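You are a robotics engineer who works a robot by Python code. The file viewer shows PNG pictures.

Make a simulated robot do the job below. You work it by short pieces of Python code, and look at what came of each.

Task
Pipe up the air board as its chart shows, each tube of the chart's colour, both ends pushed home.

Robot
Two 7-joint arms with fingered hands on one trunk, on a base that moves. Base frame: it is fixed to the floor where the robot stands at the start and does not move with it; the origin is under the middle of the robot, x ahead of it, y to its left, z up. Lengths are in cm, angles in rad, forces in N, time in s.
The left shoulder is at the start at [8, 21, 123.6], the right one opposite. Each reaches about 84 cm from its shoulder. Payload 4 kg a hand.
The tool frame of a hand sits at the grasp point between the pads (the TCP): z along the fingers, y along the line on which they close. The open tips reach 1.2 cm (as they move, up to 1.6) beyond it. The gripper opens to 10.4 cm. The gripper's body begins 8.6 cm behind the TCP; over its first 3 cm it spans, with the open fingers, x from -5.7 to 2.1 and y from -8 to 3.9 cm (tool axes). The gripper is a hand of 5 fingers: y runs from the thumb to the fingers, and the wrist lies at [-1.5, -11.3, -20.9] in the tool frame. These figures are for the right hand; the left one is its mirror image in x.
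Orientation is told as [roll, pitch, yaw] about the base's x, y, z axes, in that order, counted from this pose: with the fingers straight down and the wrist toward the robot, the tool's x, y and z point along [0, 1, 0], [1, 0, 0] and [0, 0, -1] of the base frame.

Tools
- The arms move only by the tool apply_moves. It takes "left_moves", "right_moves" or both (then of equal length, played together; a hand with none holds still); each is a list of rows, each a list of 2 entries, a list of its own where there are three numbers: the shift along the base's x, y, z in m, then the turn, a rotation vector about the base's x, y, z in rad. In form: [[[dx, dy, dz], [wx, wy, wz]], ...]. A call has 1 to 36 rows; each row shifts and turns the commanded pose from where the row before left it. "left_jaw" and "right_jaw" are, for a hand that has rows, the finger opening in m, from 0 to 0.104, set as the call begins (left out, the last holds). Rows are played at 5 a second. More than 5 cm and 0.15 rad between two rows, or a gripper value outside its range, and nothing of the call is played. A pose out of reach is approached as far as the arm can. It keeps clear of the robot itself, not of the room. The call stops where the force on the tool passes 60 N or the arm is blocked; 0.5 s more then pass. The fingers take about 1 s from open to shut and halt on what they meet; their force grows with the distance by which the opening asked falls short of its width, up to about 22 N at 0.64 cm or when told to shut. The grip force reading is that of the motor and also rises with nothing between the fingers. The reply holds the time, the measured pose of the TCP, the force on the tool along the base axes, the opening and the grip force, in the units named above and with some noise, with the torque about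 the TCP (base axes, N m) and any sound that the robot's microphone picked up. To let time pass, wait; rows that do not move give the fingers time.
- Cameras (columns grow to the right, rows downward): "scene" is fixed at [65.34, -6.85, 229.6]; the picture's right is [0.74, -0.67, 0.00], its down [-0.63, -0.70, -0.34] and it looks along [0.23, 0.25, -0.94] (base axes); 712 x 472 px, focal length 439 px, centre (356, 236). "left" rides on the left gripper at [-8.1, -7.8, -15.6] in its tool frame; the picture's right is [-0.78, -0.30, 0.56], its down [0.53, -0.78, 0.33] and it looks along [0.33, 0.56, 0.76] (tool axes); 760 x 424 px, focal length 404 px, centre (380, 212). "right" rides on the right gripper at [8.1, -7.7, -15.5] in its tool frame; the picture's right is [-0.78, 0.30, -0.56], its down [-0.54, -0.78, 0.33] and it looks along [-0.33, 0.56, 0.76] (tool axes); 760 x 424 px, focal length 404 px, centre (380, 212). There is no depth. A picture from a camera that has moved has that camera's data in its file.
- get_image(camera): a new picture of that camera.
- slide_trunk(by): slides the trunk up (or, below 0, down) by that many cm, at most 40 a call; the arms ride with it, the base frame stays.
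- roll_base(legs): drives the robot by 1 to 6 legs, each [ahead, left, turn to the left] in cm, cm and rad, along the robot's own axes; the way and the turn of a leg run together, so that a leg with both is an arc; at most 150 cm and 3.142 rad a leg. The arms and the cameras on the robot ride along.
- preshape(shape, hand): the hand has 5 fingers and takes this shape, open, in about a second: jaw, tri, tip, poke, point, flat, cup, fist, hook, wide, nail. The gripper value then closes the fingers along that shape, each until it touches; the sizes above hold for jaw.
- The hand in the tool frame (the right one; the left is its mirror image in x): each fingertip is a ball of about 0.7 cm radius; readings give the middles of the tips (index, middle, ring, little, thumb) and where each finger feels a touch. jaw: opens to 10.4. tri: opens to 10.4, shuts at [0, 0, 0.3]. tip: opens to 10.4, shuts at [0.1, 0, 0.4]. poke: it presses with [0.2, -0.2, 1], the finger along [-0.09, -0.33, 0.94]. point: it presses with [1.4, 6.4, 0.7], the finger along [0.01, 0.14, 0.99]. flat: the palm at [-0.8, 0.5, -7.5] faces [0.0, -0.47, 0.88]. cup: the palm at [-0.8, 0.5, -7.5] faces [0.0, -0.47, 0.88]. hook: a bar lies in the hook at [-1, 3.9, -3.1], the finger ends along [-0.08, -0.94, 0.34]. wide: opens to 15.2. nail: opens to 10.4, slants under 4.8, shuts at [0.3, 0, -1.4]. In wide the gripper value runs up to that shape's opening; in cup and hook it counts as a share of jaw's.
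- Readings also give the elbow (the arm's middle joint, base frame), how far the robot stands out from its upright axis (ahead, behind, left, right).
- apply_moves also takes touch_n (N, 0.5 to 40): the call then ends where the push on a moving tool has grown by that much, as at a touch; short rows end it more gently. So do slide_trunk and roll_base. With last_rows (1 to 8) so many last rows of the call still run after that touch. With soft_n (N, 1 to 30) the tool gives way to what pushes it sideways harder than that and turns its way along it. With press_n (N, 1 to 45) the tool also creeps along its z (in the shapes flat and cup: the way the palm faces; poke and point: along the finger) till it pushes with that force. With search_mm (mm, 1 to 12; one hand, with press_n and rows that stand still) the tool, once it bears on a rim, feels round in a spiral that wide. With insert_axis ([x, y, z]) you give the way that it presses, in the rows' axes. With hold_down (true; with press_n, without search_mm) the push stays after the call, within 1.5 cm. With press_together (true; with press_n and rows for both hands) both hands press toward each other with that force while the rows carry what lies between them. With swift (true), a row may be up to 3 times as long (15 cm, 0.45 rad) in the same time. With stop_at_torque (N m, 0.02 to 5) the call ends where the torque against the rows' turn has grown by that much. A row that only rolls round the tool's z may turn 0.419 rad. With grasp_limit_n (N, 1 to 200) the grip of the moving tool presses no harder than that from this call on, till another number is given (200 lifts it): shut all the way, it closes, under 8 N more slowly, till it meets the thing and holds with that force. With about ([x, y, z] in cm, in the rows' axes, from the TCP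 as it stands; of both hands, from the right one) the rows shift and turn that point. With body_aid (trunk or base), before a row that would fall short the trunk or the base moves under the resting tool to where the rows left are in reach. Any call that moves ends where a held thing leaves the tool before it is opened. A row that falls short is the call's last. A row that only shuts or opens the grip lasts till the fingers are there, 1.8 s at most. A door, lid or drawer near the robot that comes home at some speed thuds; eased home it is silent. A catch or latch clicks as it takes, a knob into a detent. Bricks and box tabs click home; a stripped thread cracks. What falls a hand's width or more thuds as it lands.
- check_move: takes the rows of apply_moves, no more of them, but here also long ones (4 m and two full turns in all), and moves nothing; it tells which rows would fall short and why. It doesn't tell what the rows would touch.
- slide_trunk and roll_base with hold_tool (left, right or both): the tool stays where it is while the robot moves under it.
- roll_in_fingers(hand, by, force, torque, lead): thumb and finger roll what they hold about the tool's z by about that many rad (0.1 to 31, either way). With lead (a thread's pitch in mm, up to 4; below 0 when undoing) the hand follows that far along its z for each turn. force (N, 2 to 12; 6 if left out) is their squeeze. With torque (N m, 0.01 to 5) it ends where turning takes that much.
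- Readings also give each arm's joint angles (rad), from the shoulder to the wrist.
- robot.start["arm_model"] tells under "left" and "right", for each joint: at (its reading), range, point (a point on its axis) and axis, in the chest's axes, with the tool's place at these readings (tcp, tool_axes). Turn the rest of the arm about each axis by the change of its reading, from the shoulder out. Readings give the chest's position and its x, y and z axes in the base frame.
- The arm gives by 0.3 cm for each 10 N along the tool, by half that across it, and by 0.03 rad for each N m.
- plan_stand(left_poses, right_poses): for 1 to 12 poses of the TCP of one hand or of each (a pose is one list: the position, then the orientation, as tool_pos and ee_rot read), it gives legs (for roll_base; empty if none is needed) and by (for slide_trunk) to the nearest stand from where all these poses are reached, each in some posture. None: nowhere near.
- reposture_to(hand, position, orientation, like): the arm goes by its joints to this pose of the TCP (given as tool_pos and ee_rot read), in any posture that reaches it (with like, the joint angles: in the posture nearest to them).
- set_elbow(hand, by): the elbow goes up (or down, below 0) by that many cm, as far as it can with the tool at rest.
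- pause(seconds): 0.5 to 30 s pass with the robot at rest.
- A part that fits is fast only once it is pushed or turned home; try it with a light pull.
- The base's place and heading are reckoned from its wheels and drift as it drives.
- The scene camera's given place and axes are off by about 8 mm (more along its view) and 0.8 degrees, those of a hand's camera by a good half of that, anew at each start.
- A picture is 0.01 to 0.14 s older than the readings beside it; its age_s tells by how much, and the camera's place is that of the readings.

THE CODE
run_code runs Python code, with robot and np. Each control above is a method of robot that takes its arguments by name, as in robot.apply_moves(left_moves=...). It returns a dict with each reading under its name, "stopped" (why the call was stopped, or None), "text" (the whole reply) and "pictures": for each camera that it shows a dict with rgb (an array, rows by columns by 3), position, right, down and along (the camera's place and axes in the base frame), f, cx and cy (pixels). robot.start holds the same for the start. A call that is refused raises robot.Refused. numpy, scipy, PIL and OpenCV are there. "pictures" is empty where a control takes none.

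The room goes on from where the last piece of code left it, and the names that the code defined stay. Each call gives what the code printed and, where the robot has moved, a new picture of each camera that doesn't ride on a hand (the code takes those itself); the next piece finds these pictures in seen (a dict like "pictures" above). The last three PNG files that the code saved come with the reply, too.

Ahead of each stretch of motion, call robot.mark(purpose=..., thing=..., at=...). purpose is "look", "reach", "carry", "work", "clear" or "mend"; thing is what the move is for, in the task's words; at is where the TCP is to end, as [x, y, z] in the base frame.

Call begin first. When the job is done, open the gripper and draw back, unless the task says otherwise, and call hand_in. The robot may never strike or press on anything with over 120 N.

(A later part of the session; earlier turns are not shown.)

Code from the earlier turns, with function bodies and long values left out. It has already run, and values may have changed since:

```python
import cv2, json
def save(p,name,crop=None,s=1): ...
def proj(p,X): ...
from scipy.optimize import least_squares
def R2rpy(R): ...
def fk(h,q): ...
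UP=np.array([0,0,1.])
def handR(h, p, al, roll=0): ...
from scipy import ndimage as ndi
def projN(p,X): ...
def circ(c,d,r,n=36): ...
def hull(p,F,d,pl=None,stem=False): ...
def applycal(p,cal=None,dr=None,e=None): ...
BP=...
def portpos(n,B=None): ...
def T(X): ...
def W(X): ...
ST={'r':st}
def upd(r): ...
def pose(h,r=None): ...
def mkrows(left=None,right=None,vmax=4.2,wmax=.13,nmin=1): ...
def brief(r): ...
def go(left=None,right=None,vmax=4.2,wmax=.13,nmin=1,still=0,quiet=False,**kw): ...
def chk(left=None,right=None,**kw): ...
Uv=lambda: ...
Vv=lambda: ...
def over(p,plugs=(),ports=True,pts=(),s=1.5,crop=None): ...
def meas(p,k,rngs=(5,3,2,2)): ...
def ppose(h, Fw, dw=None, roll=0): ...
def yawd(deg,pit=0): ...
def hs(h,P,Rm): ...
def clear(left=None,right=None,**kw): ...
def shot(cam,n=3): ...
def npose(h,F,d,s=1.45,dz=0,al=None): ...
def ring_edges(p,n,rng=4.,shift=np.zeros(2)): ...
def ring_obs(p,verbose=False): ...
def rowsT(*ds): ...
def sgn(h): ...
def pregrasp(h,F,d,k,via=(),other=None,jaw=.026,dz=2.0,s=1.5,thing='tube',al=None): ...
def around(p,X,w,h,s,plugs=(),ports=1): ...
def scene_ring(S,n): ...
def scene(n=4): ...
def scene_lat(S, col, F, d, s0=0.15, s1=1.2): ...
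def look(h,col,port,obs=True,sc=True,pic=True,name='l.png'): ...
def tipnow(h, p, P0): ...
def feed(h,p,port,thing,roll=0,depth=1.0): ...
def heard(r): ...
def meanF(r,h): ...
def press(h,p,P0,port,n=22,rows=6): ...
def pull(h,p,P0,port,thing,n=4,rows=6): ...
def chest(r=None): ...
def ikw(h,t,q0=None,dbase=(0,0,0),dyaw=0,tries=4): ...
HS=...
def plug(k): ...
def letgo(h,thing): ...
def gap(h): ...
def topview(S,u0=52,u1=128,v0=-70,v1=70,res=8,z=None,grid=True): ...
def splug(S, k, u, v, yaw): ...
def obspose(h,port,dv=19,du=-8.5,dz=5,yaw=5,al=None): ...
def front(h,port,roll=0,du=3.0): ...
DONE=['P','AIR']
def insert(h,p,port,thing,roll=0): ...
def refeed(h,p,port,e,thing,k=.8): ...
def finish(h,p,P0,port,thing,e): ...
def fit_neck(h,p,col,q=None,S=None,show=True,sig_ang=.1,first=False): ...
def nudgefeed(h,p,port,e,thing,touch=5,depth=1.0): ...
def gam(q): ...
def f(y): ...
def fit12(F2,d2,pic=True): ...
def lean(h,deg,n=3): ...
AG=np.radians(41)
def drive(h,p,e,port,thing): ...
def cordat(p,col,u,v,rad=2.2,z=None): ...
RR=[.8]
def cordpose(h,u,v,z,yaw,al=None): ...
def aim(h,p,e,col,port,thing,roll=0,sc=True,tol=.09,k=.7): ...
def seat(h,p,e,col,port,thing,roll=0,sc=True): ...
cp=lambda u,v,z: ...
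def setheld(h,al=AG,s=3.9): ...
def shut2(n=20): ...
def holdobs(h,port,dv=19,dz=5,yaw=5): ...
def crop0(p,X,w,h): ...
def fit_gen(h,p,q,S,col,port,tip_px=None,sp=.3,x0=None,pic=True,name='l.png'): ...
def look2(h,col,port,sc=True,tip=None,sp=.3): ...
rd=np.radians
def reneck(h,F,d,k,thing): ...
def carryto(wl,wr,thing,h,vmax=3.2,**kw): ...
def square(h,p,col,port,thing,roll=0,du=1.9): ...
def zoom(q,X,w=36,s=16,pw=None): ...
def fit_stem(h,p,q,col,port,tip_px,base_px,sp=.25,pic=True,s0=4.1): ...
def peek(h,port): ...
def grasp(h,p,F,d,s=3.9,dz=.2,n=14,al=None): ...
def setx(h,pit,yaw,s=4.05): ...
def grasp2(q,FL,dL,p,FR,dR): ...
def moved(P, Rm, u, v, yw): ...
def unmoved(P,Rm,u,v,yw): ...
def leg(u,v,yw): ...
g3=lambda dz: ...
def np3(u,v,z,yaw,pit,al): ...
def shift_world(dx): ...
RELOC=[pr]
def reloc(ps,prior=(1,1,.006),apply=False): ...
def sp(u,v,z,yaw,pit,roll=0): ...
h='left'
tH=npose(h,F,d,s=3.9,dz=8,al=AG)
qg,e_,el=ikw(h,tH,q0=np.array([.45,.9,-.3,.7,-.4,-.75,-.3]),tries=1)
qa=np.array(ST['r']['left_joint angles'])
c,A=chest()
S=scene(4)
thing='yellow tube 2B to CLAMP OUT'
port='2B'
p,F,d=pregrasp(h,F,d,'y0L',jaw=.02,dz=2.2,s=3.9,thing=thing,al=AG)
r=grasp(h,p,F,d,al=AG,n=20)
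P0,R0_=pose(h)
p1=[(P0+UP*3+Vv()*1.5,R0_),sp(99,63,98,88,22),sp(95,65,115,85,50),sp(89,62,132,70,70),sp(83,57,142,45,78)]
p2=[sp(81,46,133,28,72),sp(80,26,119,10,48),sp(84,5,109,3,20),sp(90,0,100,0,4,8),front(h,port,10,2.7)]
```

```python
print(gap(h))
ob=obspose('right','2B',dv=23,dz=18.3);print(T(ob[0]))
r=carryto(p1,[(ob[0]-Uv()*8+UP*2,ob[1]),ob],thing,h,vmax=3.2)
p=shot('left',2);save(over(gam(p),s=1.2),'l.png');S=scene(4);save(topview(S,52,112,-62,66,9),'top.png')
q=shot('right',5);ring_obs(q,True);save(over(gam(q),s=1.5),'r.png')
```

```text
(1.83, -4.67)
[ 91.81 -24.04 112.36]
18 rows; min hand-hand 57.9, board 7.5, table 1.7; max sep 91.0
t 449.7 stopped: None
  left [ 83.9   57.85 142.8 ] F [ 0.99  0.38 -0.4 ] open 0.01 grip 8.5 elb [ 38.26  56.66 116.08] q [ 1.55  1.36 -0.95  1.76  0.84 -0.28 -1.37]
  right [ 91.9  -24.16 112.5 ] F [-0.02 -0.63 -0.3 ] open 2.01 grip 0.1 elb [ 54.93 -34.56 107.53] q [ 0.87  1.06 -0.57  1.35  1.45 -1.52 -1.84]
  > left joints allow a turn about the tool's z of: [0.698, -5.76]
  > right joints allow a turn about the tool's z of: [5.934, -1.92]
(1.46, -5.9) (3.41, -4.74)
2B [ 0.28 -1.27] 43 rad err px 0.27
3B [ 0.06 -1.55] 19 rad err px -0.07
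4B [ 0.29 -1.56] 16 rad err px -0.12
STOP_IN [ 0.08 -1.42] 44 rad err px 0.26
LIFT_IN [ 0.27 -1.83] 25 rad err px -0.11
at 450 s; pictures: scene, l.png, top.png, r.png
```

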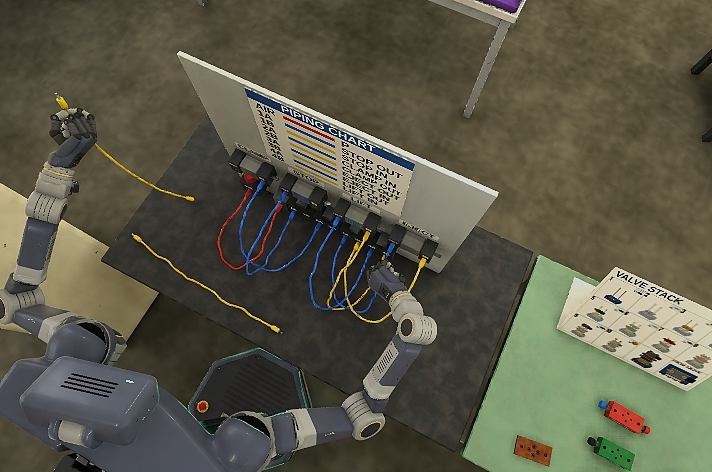

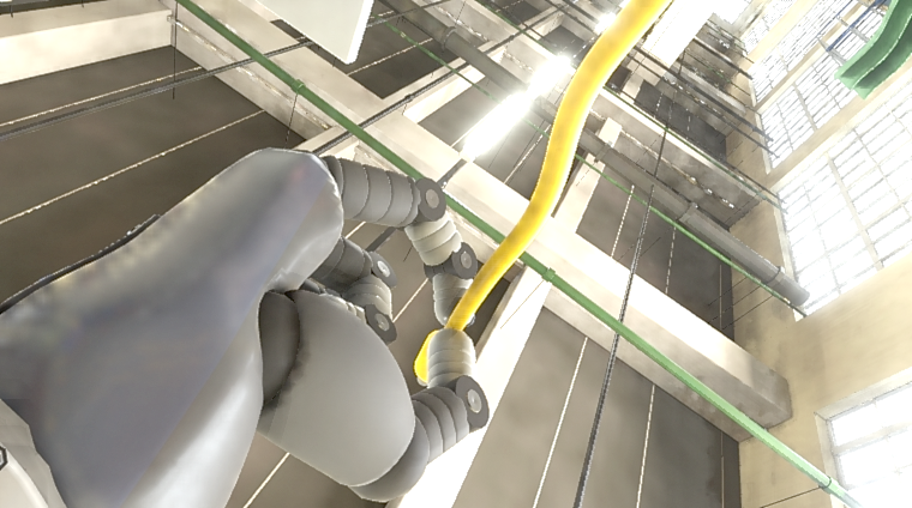

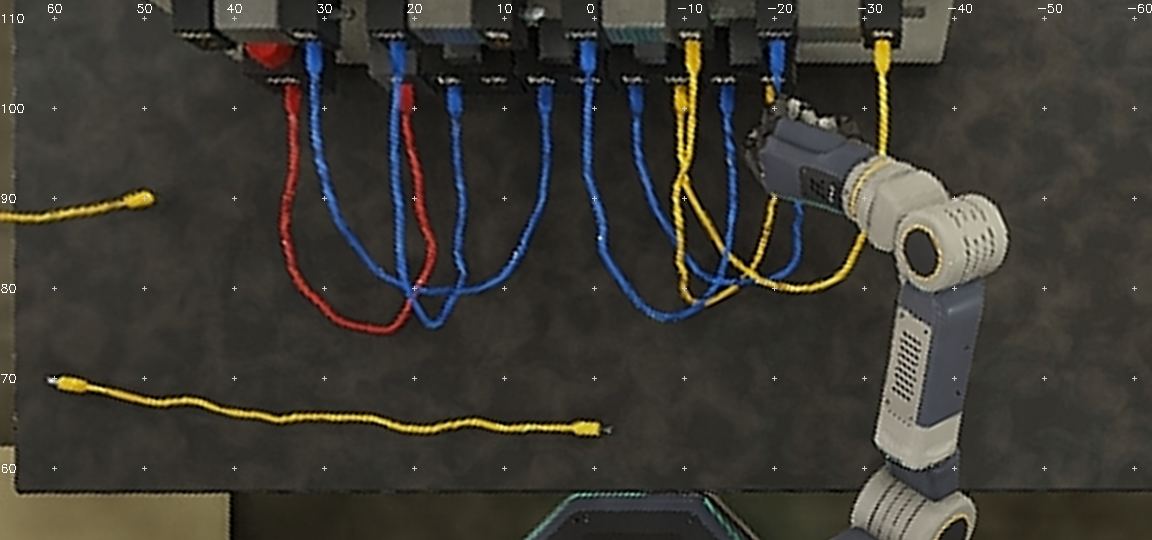

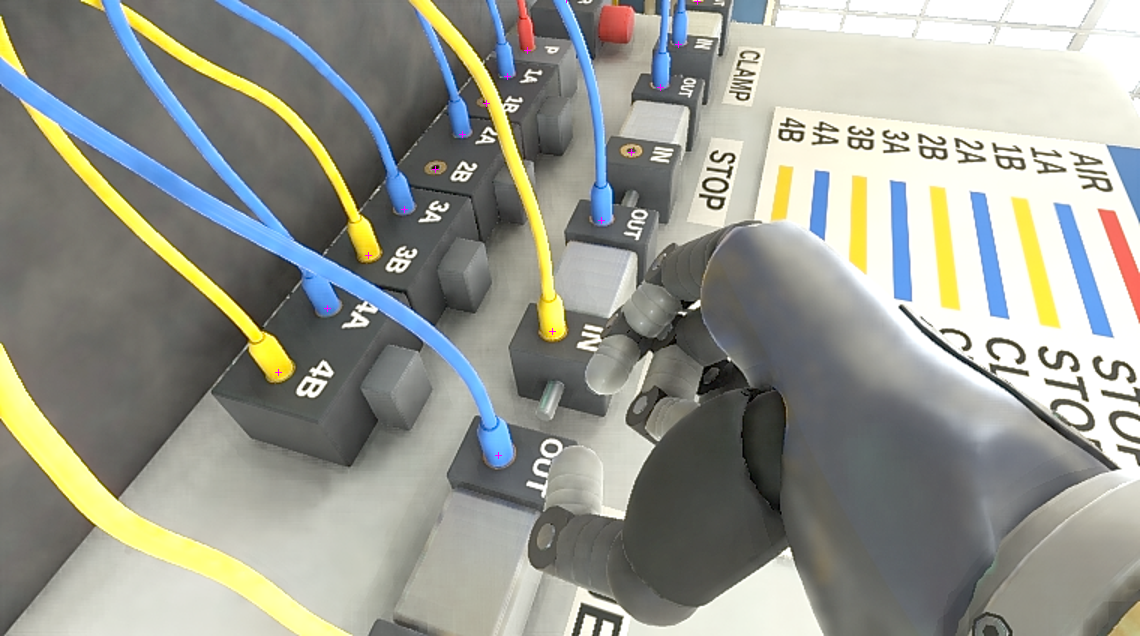

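```python
RELOC.append(q);reloc(RELOC,apply=True)
p2=[sp(79,43,142,32,78),sp(77,28,128,15,62),sp(79,9,114,5,35),sp(85,1.5,104,0,12,6),sp(90.5,0,97.5,0,2,10),front(h,port,10,2.7)]
r=carryto(p2,None,thing,h,vmax=3.2)
S=scene(4);save(topview(S,52,112,-62,66,9),'top.png')
pp=shot('left',5);ring_obs(pp,True);save(over(gam(pp),s=1.5),'r.png')
p,e=look(h,'y',port)
```

```text
drift [-0.1  0.1] -0.0005 res [0.5 0.7 1.  3.2 0.3 0.2 0.7 1.  0.5 3.4 1.2 2.  0.9 0.8 0.1 0.7 0.8 0.4 0.3 1.5 0.3 1. ]
23 rows; min hand-hand 17.8, board 4.2, table 7.2; max sep 86.4
t 456.7 stopped: None
  left [94.91 -1.47 93.41] F [ 0.29  0.21 -1.5 ] open 0.01 grip 9.0 elb [ 62.2   34.9  105.37] q [ 0.24  0.94 -1.19  1.18  1.07 -0.58 -1.08]
  right [ 91.93 -24.15 112.3 ] F [-0.13  0.8  -0.4 ] open 2.01 grip 0.0 elb [ 54.94 -34.53 107.53] q [ 0.88  1.06 -0.57  1.36  1.46 -1.52 -1.83]
  > left joints allow a turn about the tool's z of: [2.443, -3.665]
(1.54, -5.9) (3.41, -4.74)
4B [-1.13  1.86] 22 rad err px 0.00
LIFT_IN [-0.87  1.33] 29 rad err px -0.08
EJECT_IN [-0.81  2.68] 29 rad err px -0.20
left pitch 7.9 yaw 6.5 up -0.02 lat 0.01 s 3.86 [39] own 30 scene 1.35 (64)
 tip-port [-1.38 -0.74  0.9 ] dir yaw -5.2 pitch 8.6 rings 3 5
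at 458 s; pictures: scene, top.png, r.png, l.png
```

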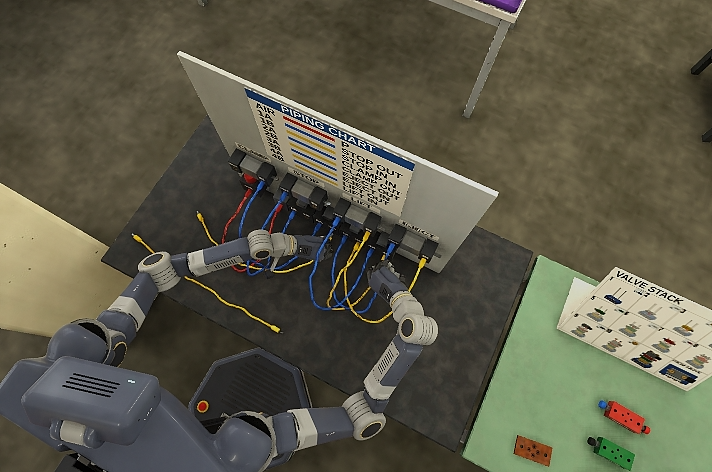

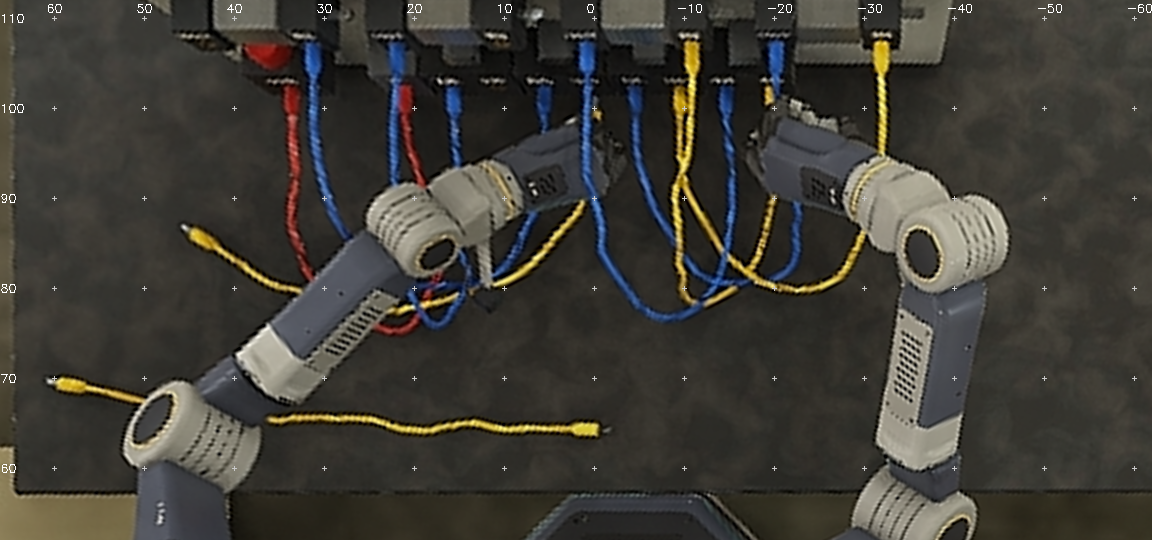

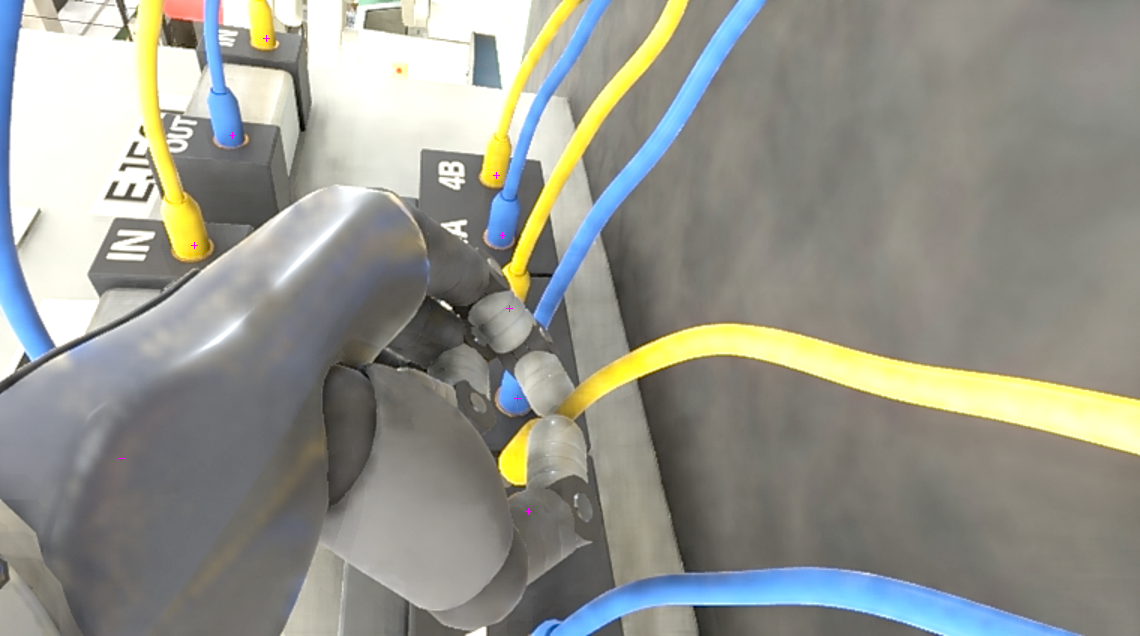

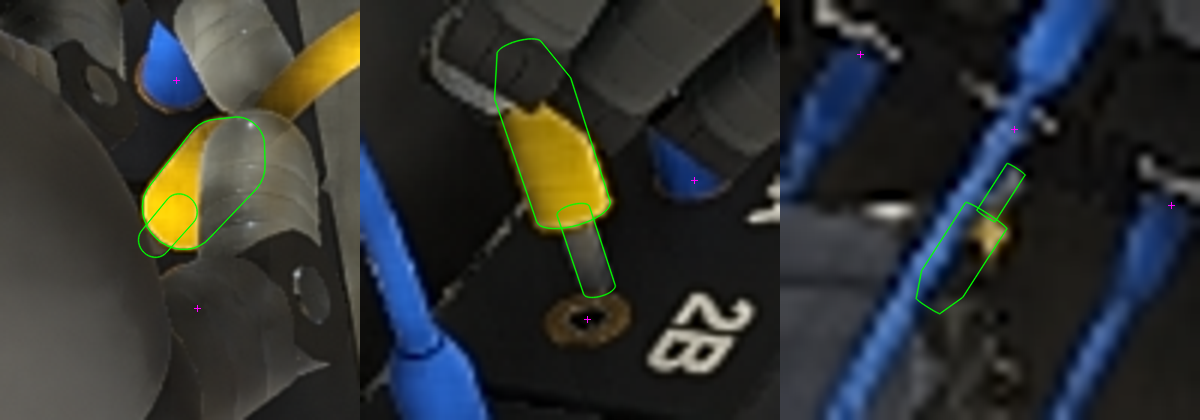

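```python
qq=shot('right',6);ring_obs(qq,True)
def ring_obs2(p,names,verbose=True):
    # rings half hidden by a blue plug: use the visible arc
    for n in names:
        sh=np.zeros(2)
        for rng in (4,3,2):
            E=ring_edges(p,n,rng,sh)
            if E is None: break
            r=least_squares(lambda s:E[:,:2]@s-E[:,2],sh,loss='cauchy',f_scale=.4);sh=r.x;inl=np.abs(r.fun)<.6
        if E is not None: print(n,sh,inl.sum(),np.linalg.eigvalsh(E[inl,:2].T@E[inl,:2]).round(1))
ring_obs2(pp,['3A','4A','EJECT_OUT'])
reloc([qq,pp]);reloc([qq,pp,RELOC[0]])
def ringpic(p,names,w=30,s=8):
    out=[]
    for n in names:
        X=portpos(n);o=crop0(p,X,w,w);im=around(gam(p),X,w,w,s,[],0).copy();C=(projN(p,circ(X,Uv(),RR[0],36))-o)*s-.5;cv2.polylines(im,[(C*16).astype(np.int32)],True,(0,255,0),1,cv2.LINE_AA,4);out.append(im)
    return np.hstack(out)
save(np.vstack([ringpic(pp,['3A','4A','EJECT_OUT','LIFT_IN','4B']),ringpic(qq,['2B','3A','STOP_IN','LIFT_OUT','EJECT_OUT'])]),'h.png')
```

```text
2B [-0.78  0.5 ] 41 rad err px 0.17
3B [-1.42  0.6 ] 24 rad err px -0.18
4B [-1.14  1.34] 17 rad err px -0.22
STOP_IN [-0.92  0.32] 42 rad err px 0.27
LIFT_IN [-1.14  0.67] 26 rad err px -0.05
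drift [ 0.   -0.43] 0.0059 res [3.  0.1 3.2 0.7 3.5 0.1 3.4 0.3 2.3 0.9 1.7 1.1 2.8 0.6 2.5 0.9]
drift [ 0.01 -0.4 ] 0.0050 res [2.7 0.5 2.9 1.  2.9 0.4 3.2 0.4 2.1 1.2 1.8 1.8 3.  1.4 2.5 1.7 0.6 0.1 0.8 1.2 0.8 1.  0.2 0.2 0.7 1.7 0.2 1.4]
at 458 s; pictures: h.png
```

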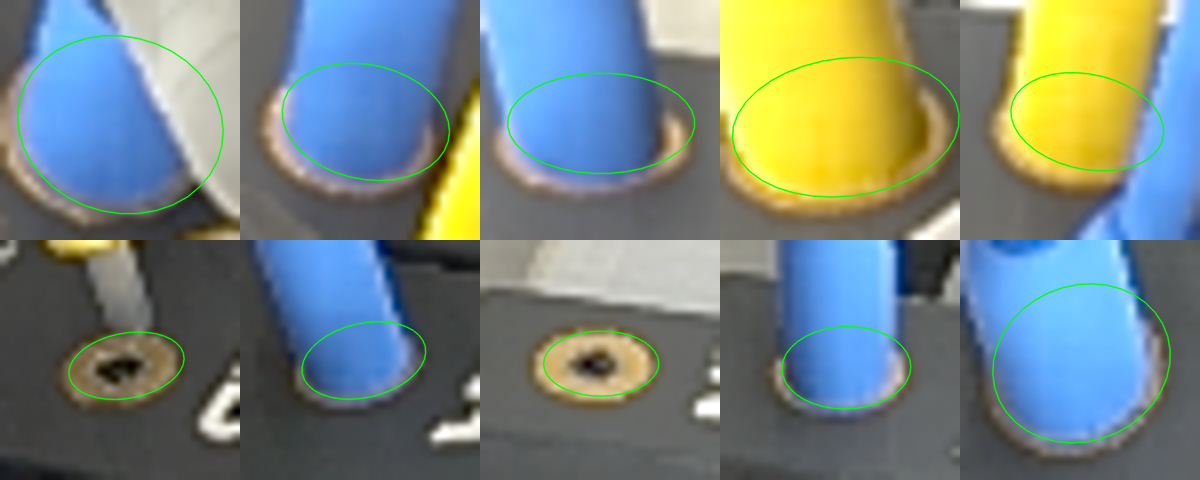

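```python
ring_edges0=ring_edges
def ring_edges(p,n,rng=4.,shift=np.zeros(2)):
    if n not in DONE: return ring_edges0(p,n,rng,shift)
    X=portpos(n)
    if (X-p['position'])@p['along']<5: return None
    C=projN(p,circ(X,Uv(),RR[0],48))+shift;c=proj(p,X)+shift
    V_,E_=hull(p,X,Uv());Rr=p['rgb'][...,0].astype(np.float32);Bb=p['rgb'][...,2].astype(np.float32);out=[]
    for i in range(48):
        if (E_[:,:2]@(C[i]-shift)+E_[:,2]).max()<.5: continue
        e=C[(i+1)%48]-C[i-1];nn=np.array([e[1],-e[0]]);nn/=np.linalg.norm(nn)
        if nn@(C[i]-c)<0: nn=-nn
        s=np.arange(-rng-1,rng+1.01,.25);P=C[i]+np.outer(s,nn)-.5
        if P.min()<0 or P[:,0].max()>758 or P[:,1].max()>422: continue
        v=ndi.map_coordinates(Rr,[P[:,1],P[:,0]],order=1);b=ndi.map_coordinates(Bb,[P[:,1],P[:,0]],order=1);g=(v[:-8]-v[8:])*(v[:-8]>b[:-8]+3);k=int(np.argmax(g))
        if g[k]<25 or v[k+8]>.6*v[k] or v[k+8]>70: continue
        th=(v[k]+v[k+8])/2;j=k+np.argmax(v[k:]<th);fr=(v[j-1]-th)/(v[j-1]-v[j]);out.append(np.r_[nn,s[j-1]+fr*.25+nn@shift])
    return np.array(out) if len(out)>=12 else None
def refine(p,verbose=True,pt=.12,pr_=.0015):
    ks=ring_obs(p)
    if not ks: print(p['cam'],'no rings');return p
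    O=np.array([p['obs'][k] for k in ks]);X=np.array([portpos(k) for k in ks])
    def f(e): applycal(p,e=e);return np.r_[((projN(p,X)-O[:,:2])/O[:,2:]).ravel(),e[:3]/pt,e[3:]/pr_]
    r=least_squares(f,np.zeros(6),loss='soft_l1',f_scale=2,x_scale=[1,1,1,.01,.01,.01]);f(r.x)
    if verbose: print(p['cam'],ks,'e',T(r.x[:3]),'res %.2f'%np.abs(projN(p,X)-O[:,:2]).max())
    return p
ring_obs(pp,True);ring_obs(qq,True)
refine(pp);refine(qq)
save(np.vstack([ringpic(pp,['3A','4A','EJECT_OUT','LIFT_IN','4B']),ringpic(qq,['2B','3A','STOP_IN','LIFT_OUT','EJECT_OUT'])]),'h.png')
e=fit_gen(h,pp,qq,None,'y',port)
```

```text
3A [-2.33  1.19] 18 rad err px 0.04
4A [-2.04  1.94] 28 rad err px 0.02
LIFT_IN [-1.36  1.73] 21 rad err px 0.02
EJECT_OUT [-1.3   2.63] 22 rad err px 0.06
2B [-0.78  0.5 ] 41 rad err px 0.17
3B [-1.15  0.6 ] 19 rad err px -0.33
4B [-0.9  1.3] 19 rad err px -0.24
STOP_IN [-0.92  0.32] 42 rad err px 0.27
LIFT_OUT [-0.88  0.95] 15 rad err px 0.07
LIFT_IN [-1.41  0.58] 23 rad err px -0.13
left ['3A', '4A', 'LIFT_IN', 'EJECT_OUT'] e [-0.18  0.03 -0.11] res 0.58
right ['2B', '3B', '4B', 'STOP_IN', 'LIFT_OUT', 'LIFT_IN'] e [-0.03  0.07  0.06] res 0.47
tip [-1.36 -0.71  0.87] yaw,pitch [-5.    8.94] s 3.94 miss [-0.    0.03  0.04] 46 67 None
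at 458 s; pictures: h.png, l.png
```

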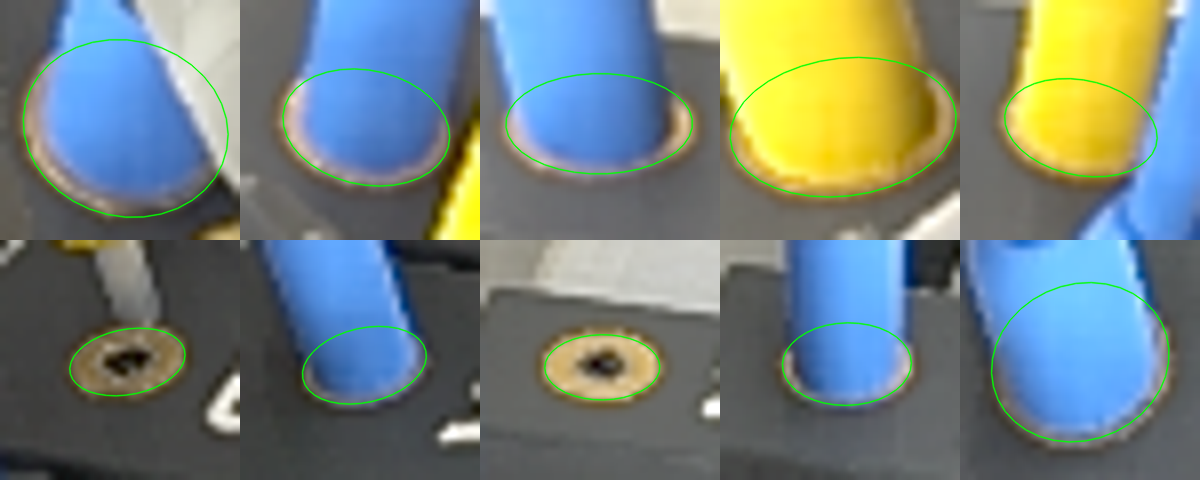

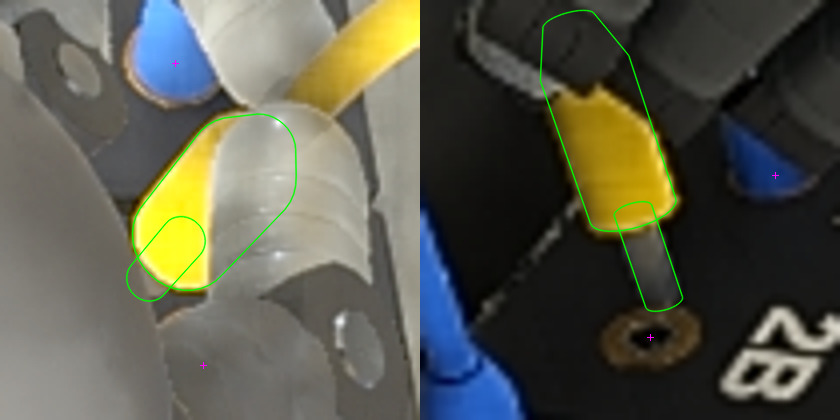

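```python
p,q,S,e=square(h,pp,'y',port,thing,roll=13);print(gap(h))
```

```text
3 rows; min hand-hand 19.6, board 2.3, table 7.2; max sep 30.1
tip [-0.6   0.03  0.06] yaw,pitch [-1.18  0.2 ] s 3.97 miss [-0.   -0.04  0.02] 44 49 None
(1.54, -5.9)
at 459 s; pictures: scene, l.png
```

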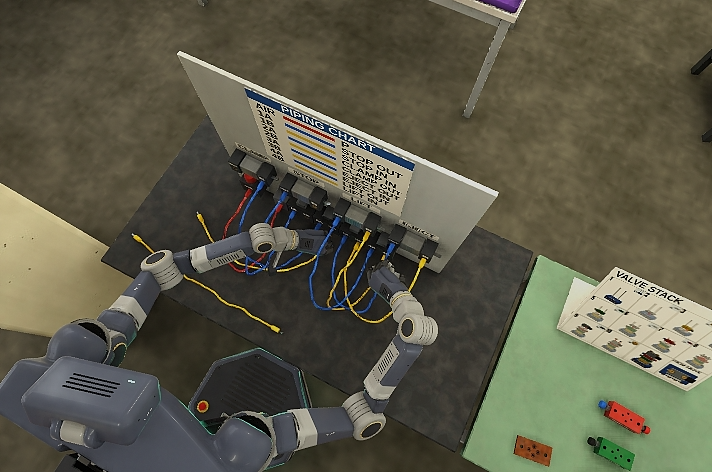

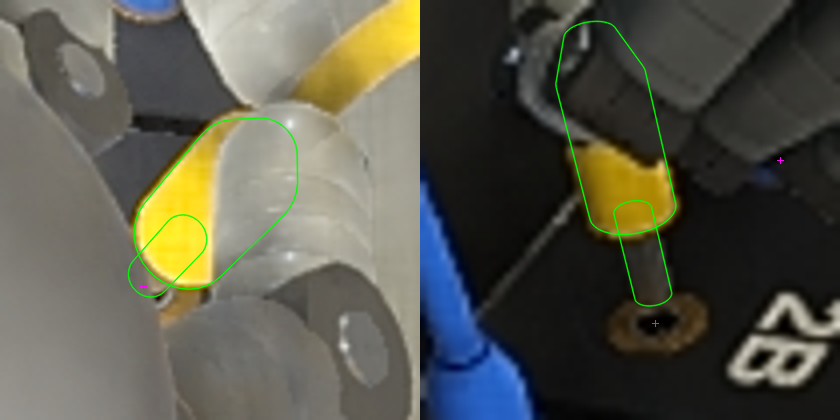

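```python
e2=e.copy();e2[1:]*=.5;ok=drive(h,p,e2,port,thing)
```

```text
feed stopped in row 6 ( tip-port [ 0.53 -0.23  0.01] F [-2.99  0.58 -0.2 ]
press None ['heard: snap'] tip-port [ 1.83 -0.4  -0.18] F [-18.56   3.19  -0.5 ] open 0.08
pull None [] tip-port [ 1.18 -0.12 -0.02] F [ 6.57 -0.42  0.  ] mean [-1.89  0.63  0.43]
OK 2B
at 464 s; pictures: scene, h.png
```

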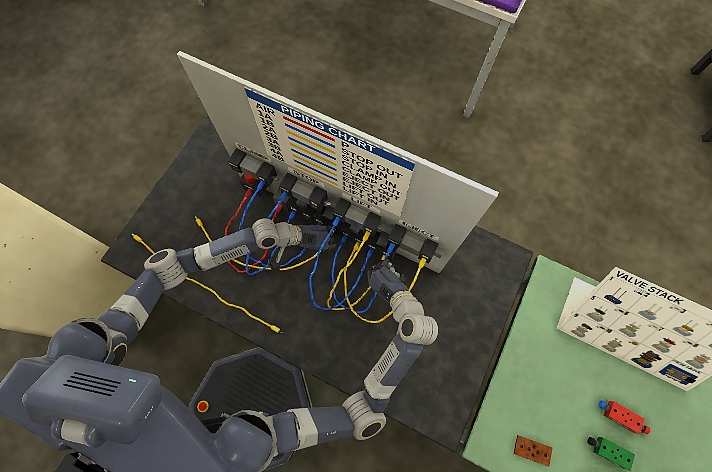

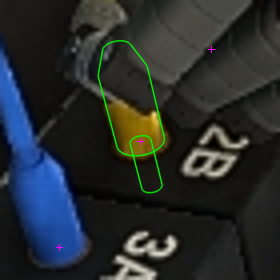

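```python
S=scene(5);F,d=splug(S,'y0R',84.5,43.3,56);save(topview(S,58,112,-10,66,12),'top.png')
port='CLAMP_OUT';P0,R0_=pose(h);up=(P0+UP*3.5-Uv()*2+Vv()*.8,R0_)
t=npose(h,F,d,s=3.9,dz=2.2,al=AG)
wl=[up,(W([85,3,108]),handR(h,yawd(3),AG,rd(5))),(W([81,22,114]),handR(h,yawd(20),AG)),(W([82,39,104]),handR(h,yawd(48),AG)),t]
ob=obspose('right',port,dv=22,dz=5);wr=[(W([89,-20,114]),ob[1]),(W([88,-8,114.5]),ob[1]),ob]
o=clear(wl,wr);chk(wl,wr)
```

```text
y0R [83.75 42.89 86.81]
20 rows; min hand-hand 10.3, board 1.5, table 2.2; max sep 40.4
20 rows: every row is in reach
left fingertips at the last pose, as now bent (base frame): [[63.1, 66.6, 88.8], [61.9, 64.7, 93.1], [61.9, 65.6, 94.7], [62.0, 66.2, 95.8], [61.7, 67.0, 89.1]]
right fingertips at the last pose, as now bent (base frame): [[80.4, 43.0, 113.3], [79.6, 40.5, 116.3], [80.2, 40.3, 118.1], [80.4, 40.3, 119.4], [81.9, 39.9, 113.5]]
at 464 s; pictures: scene, top.png
```

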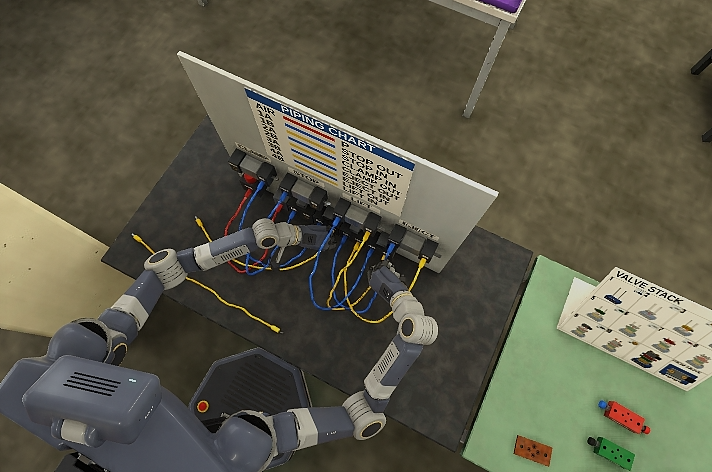

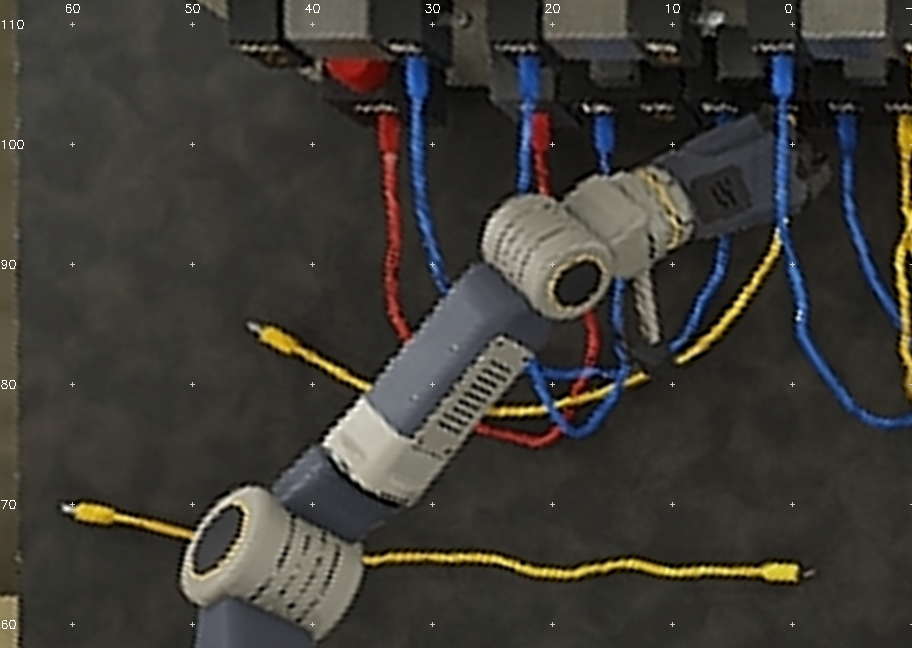

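```python
u_=letgo(h,thing);wl[0]=(u_[0]+Vv()*.8,u_[1])
p,F,d=pregrasp(h,F,d,'y0R',via=wl[:-1],other=wr,jaw=.02,dz=2.2,s=3.9,thing=thing,al=AG)
save(over(gam(p),[(F,d)],s=1.5),'l.png')
S=scene(4);save(topview(S,58,112,-10,66,12),'top.png')
```

```text
20 rows; min hand-hand 10.4, board 1.6, table 2.2; max sep 40.4
t 470.8 stopped: None
  left [82.98 41.75 88.02] F [-0.22 -0.02  0.7 ] open 2.01 grip 0.1 elb [37.57 39.78 95.96] q [ 1.56  0.43 -1.51  1.8   0.27 -0.89 -0.75]
  right [ 91.75  10.58 112.52] F [ 0.48 -0.71 -0.7 ] open 2.01 grip 0.0 elb [ 64.51 -22.   108.77] q [ 0.24  1.1  -0.85  1.55  0.9  -1.16 -1.04]
  > left joints allow a turn about the tool's z of: [3.84, -0.349]
  > right joints allow a turn about the tool's z of: [4.363, -2.793]
left ['AIR'] e [ 0.01  0.08 -0.07] res 0.08
y0R [83.57 42.8  86.81] yaw 63.1 36 0.17
at 471 s; pictures: scene, l.png, top.png
```

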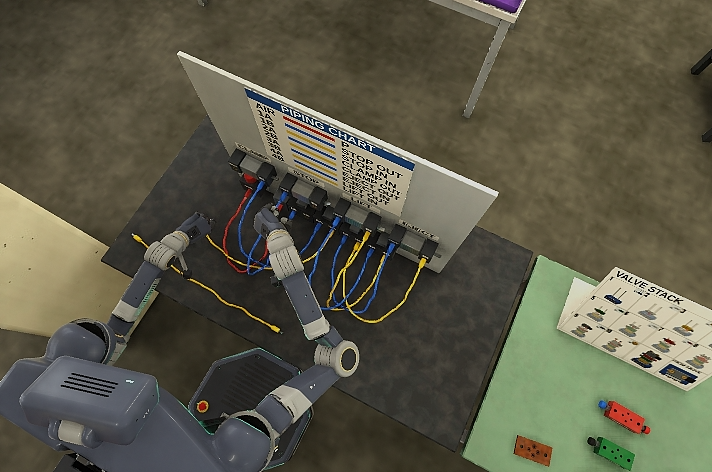

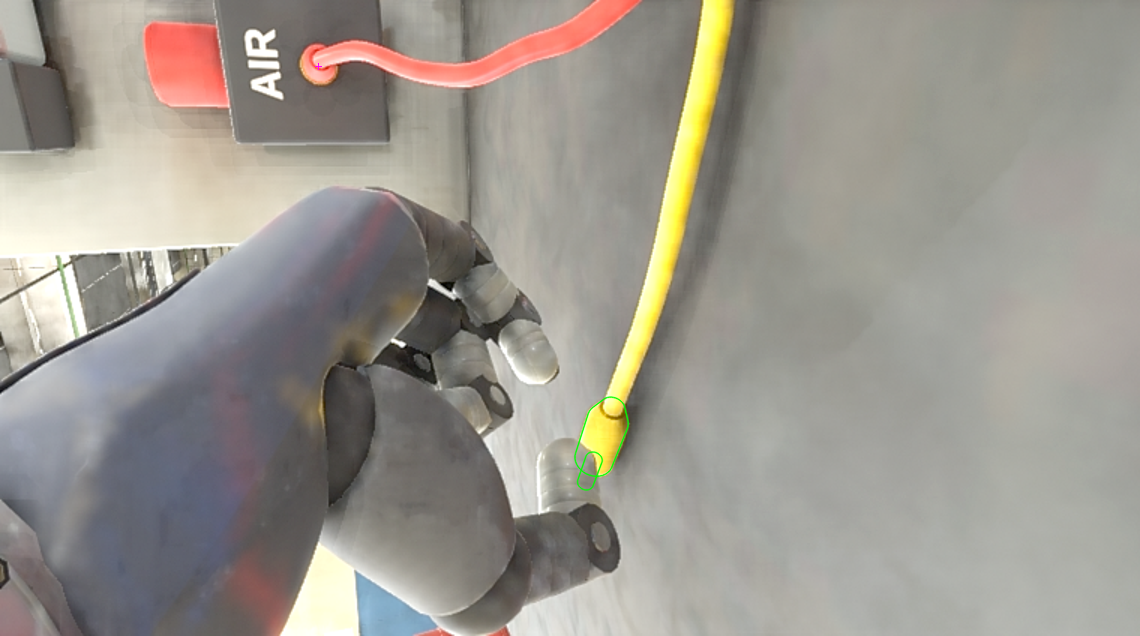

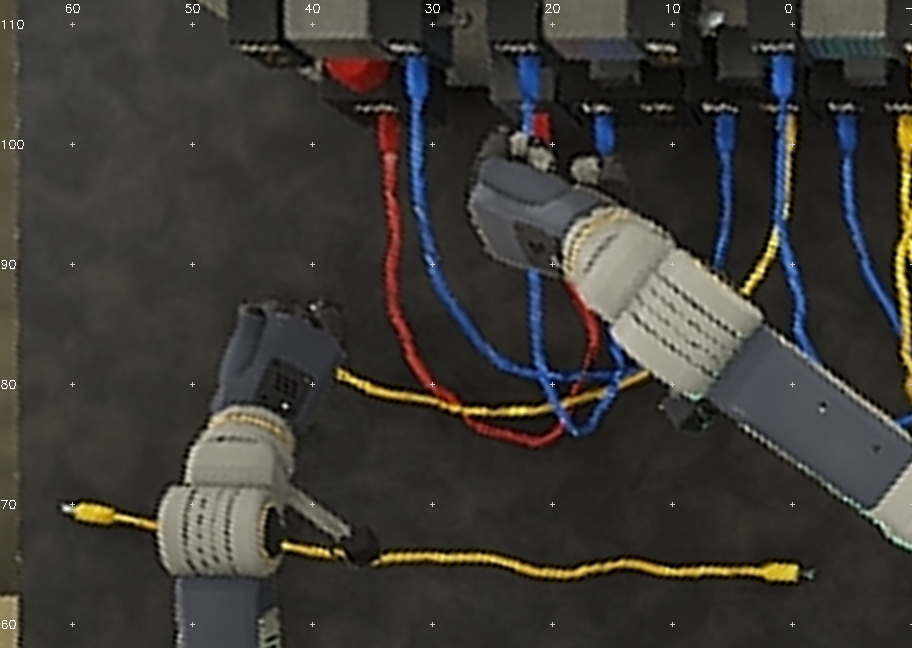

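```python
r=grasp(h,p,F,d,al=AG,n=20)
assert 1.35<gap(h)[0]<1.9
P0,R0_=pose(h)
wl=[(P0+UP*3,R0_),ppose(h,W([85,41,98]),yawd(45,16)),ppose(h,W([90,35.5,107]),yawd(18,16)),ppose(h,W([94.5,33,108]),yawd(4,6)),front(h,port,0,2.7)]
r=carryto(wl,None,thing,h,vmax=3)
p,e=look(h,'y',port)
S=scene(4);save(topview(S,58,112,-10,66,12),'top.png')
```

```text
grasp None (1.39, -5.58) grip 20.6 F [ 0.44 -0.12  1.59]
13 rows; min hand-hand 12.1, board 4.3, table 1.9; max sep 40.4
t 477.1 stopped: None
  left [ 94.65  32.52 106.67] F [ 0.18 -0.39  0.4 ] open 0.0 grip 9.1 elb [ 53.95  52.44 114.91] q [ 0.97  1.31 -1.21  1.3   1.77 -1.07 -1.66]
  right [ 91.75  10.58 112.55] F [-0.35 -0.08  0.9 ] open 2.01 grip 0.2 elb [ 64.38 -22.33 108.96] q [ 0.24  1.1  -0.85  1.55  0.9  -1.16 -1.04]
  > left joints allow a turn about the tool's z of: [2.094, -5.236]
(1.43, -5.87) (3.41, -4.74)
left pitch 0.5 yaw 1.9 up -0.05 lat 0.06 s 4.12 [40] own 29 scene 0.40 (106)
 tip-port [-1.17 -0.06 -0.12] dir yaw -2.0 pitch 0.6 rings 6 6
at 477 s; pictures: scene, l.png, top.png
```

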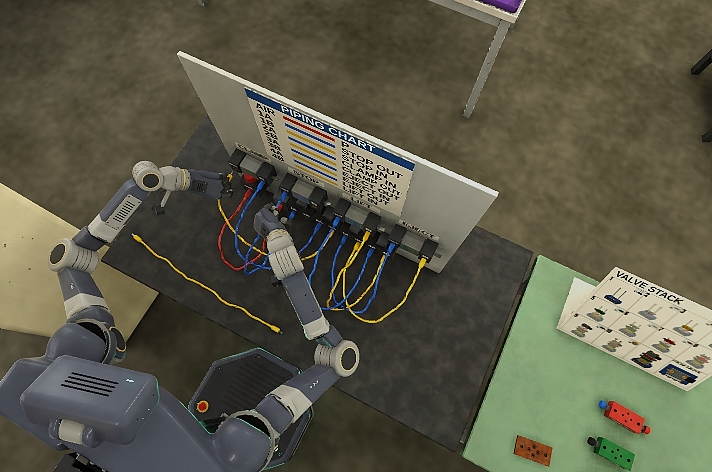

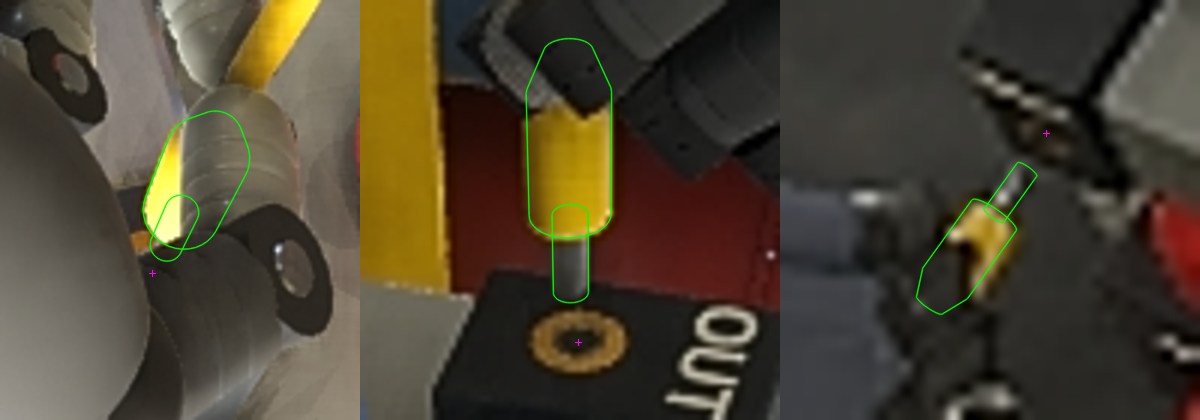

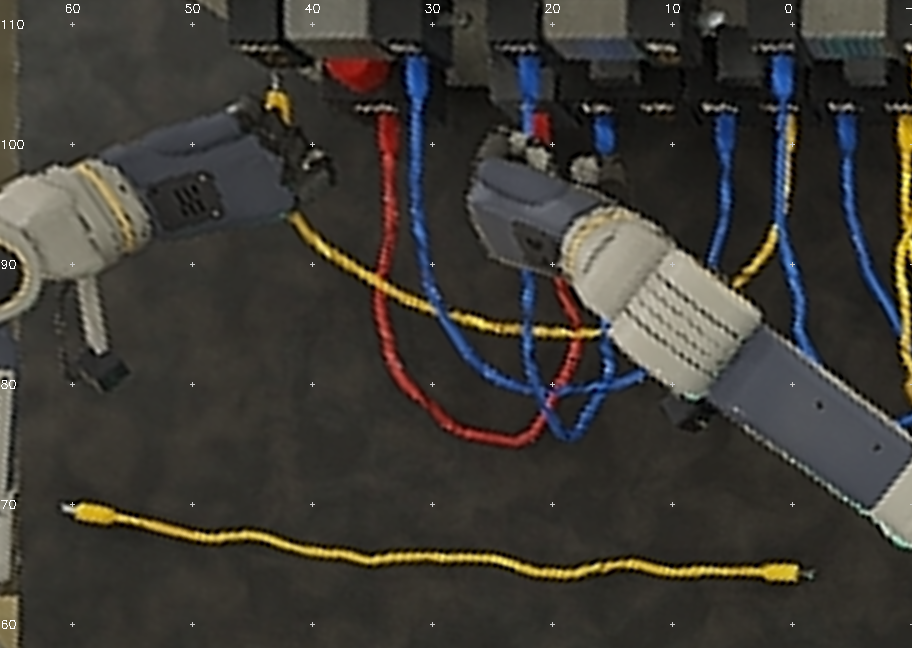

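```python
p,e,ok=seat(h,p,e,'y',port,thing)
```

```text
left pitch -0.5 yaw 2.8 up -0.01 lat 0.03 s 4.13 [40] own 25 scene 0.47 (114)
 tip-port [-0.4  -0.14 -0.08] dir yaw -1.0 pitch -1.1 rings 5 6
left pitch -0.3 yaw 2.3 up -0.02 lat 0.05 s 4.08 [37] own 25 scene 0.10 (90)
 tip-port [-0.24 -0.07 -0.  ] dir yaw -0.6 pitch -1.0 rings 5 5
feed stopped in row 6 ( tip-port [ 0.68 -0.04 -0.06] F [-3.3   0.59 -0.6 ]
press None ['heard: snap'] tip-port [ 1.91 -0.03  0.02] F [-13.53   0.35  -1.3 ] open 0.04
pull None [] tip-port [1.15 0.07 0.05] F [6.03 0.42 0.4 ] mean [-0.44  0.37 -0.29]
OK CLAMP_OUT
at 484 s; pictures: scene, l.png, h.png
```

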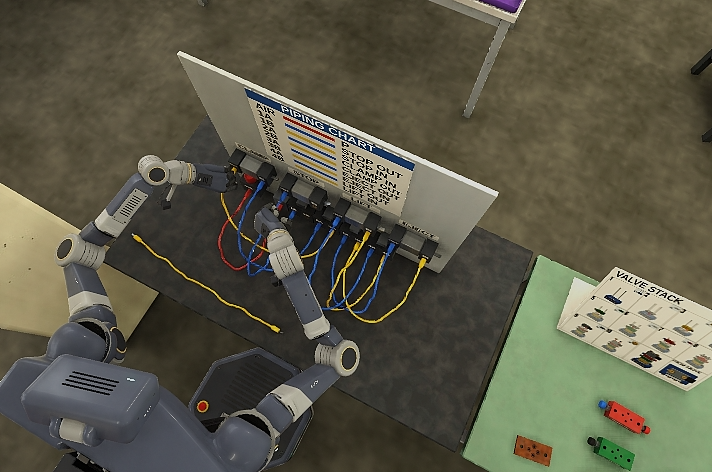

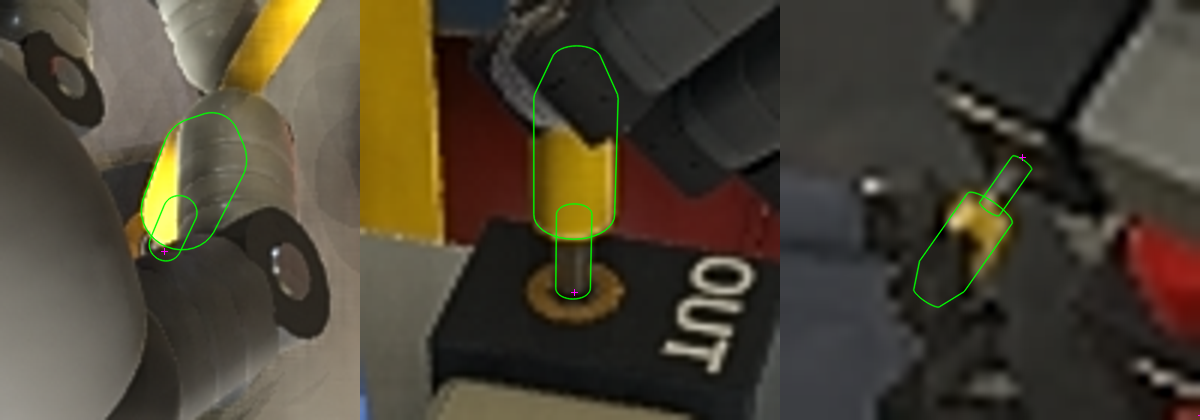

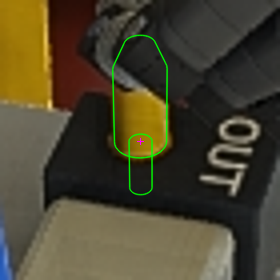

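```python
S=scene(5)
FR,dR=splug(S,'y3R',64.3,.8,-90);FL,dL=splug(S,'y3L',69.3,58,82)
tR=npose('right',FR,dR,s=3.9,dz=2.2,al=AG);tL=npose('left',FL,dL,s=3.9,dz=2.2,al=AG)
P0,R0_=pose('left');up=(P0+UP*3.5-Uv()*2,R0_)
wl=[up,(W([82,42,111]),handR('left',yawd(20),AG)),(tL[0]+UP*9+Uv()*2,handR('left',yawd(70),AG)),tL]
wr=[(W([78,6,113]),handR('right',yawd(-20),AG)),(W([67,3,101]),handR('right',yawd(-68),AG)),(tR[0]+UP*4,tR[1]),tR]
o=clear(wl,wr);chk(wl,wr);print(ikw('left',tL),ikw('right',tR))
```

```text
y3R [64.36  0.95 86.81]
y3L [69.27 58.21 86.81]
16 rows; min hand-hand 12.7, board 3.3, table 2.1; max sep 54.3
16 rows: every row is in reach
left fingertips at the last pose, as now bent (base frame): [[45.6, 76.0, 88.6], [45.4, 73.8, 92.9], [45.0, 74.5, 94.6], [44.7, 75.1, 95.7], [44.2, 75.6, 88.9]]
right fingertips at the last pose, as now bent (base frame): [[60.5, 26.5, 88.8], [58.2, 27.1, 92.0], [58.1, 26.2, 93.8], [58.1, 25.9, 95.0], [57.3, 25.3, 89.0]]
(array([ 1.44, -0.05, -0.59,  1.93,  0.24, -0.99, -1.29]), np.float64(7.82453657650367e-05), array([38.01, 24.41, 93.77])) (array([ 1.09, -0.43, -1.96,  1.65, -1.34, -1.67,  0.39]), np.float64(0.00012107102958859697), array([32.44, -4.88, 96.09]))
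at 484 s; pictures: scene
```

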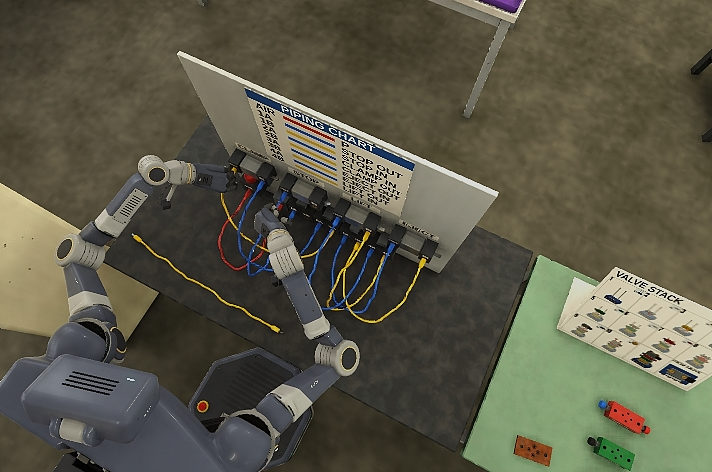

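```python
wl[0]=letgo('left',thing);thing='yellow tube 1B to STOP IN'
robot.mark(purpose='reach',thing=thing,at=npose('right',FR,dR,s=3.9,al=AG)[0].tolist())
r=go(wl,wr,vmax=3.8,wmax=.13)
p=refine(shot('right'));FR,dR=meas(p,'y3R',rngs=(8,6,4,2,2))
q=refine(shot('left'));FL,dL=meas(q,'y3L',rngs=(8,6,4,2,2))
save(over(gam(p),[(FR,dR)],s=1.3),'r.png');save(over(gam(q),[(FL,dL)],s=1.3),'l.png')
S=scene(5);save(topview(S,52,112,-62,66,9),'top.png')
```

```text
t 489.7 stopped: None
  left [69.05 56.46 87.96] F [-1.04  0.07  0.8 ] open 2.01 grip 0.1 elb [38.75 23.83 94.17] q [ 1.74 -0.08 -0.87  1.94  0.23 -1.   -1.33]
  right [64.3   2.43 88.04] F [ 0.01 -1.39 -0.2 ] open 2.01 grip 0.0 elb [ 67.5   -4.21 122.46] q [-0.41  1.5  -2.23  1.67  1.18 -1.83  1.95]
  > left joints allow a turn about the tool's z of: [4.014, -0.698]
  > right joints allow a turn about the tool's z of: [1.222, -3.665]
right ['3B', '4B', 'LIFT_OUT', 'LIFT_IN'] e [0.02 0.   0.09] res 0.34
y3R [64.46  0.71 86.81] yaw -91.7 35 0.15
left no rings
y3L [69.1  58.18 86.81] yaw 79.9 27 0.21
at 490 s; pictures: scene, r.png, l.png, top.png
```

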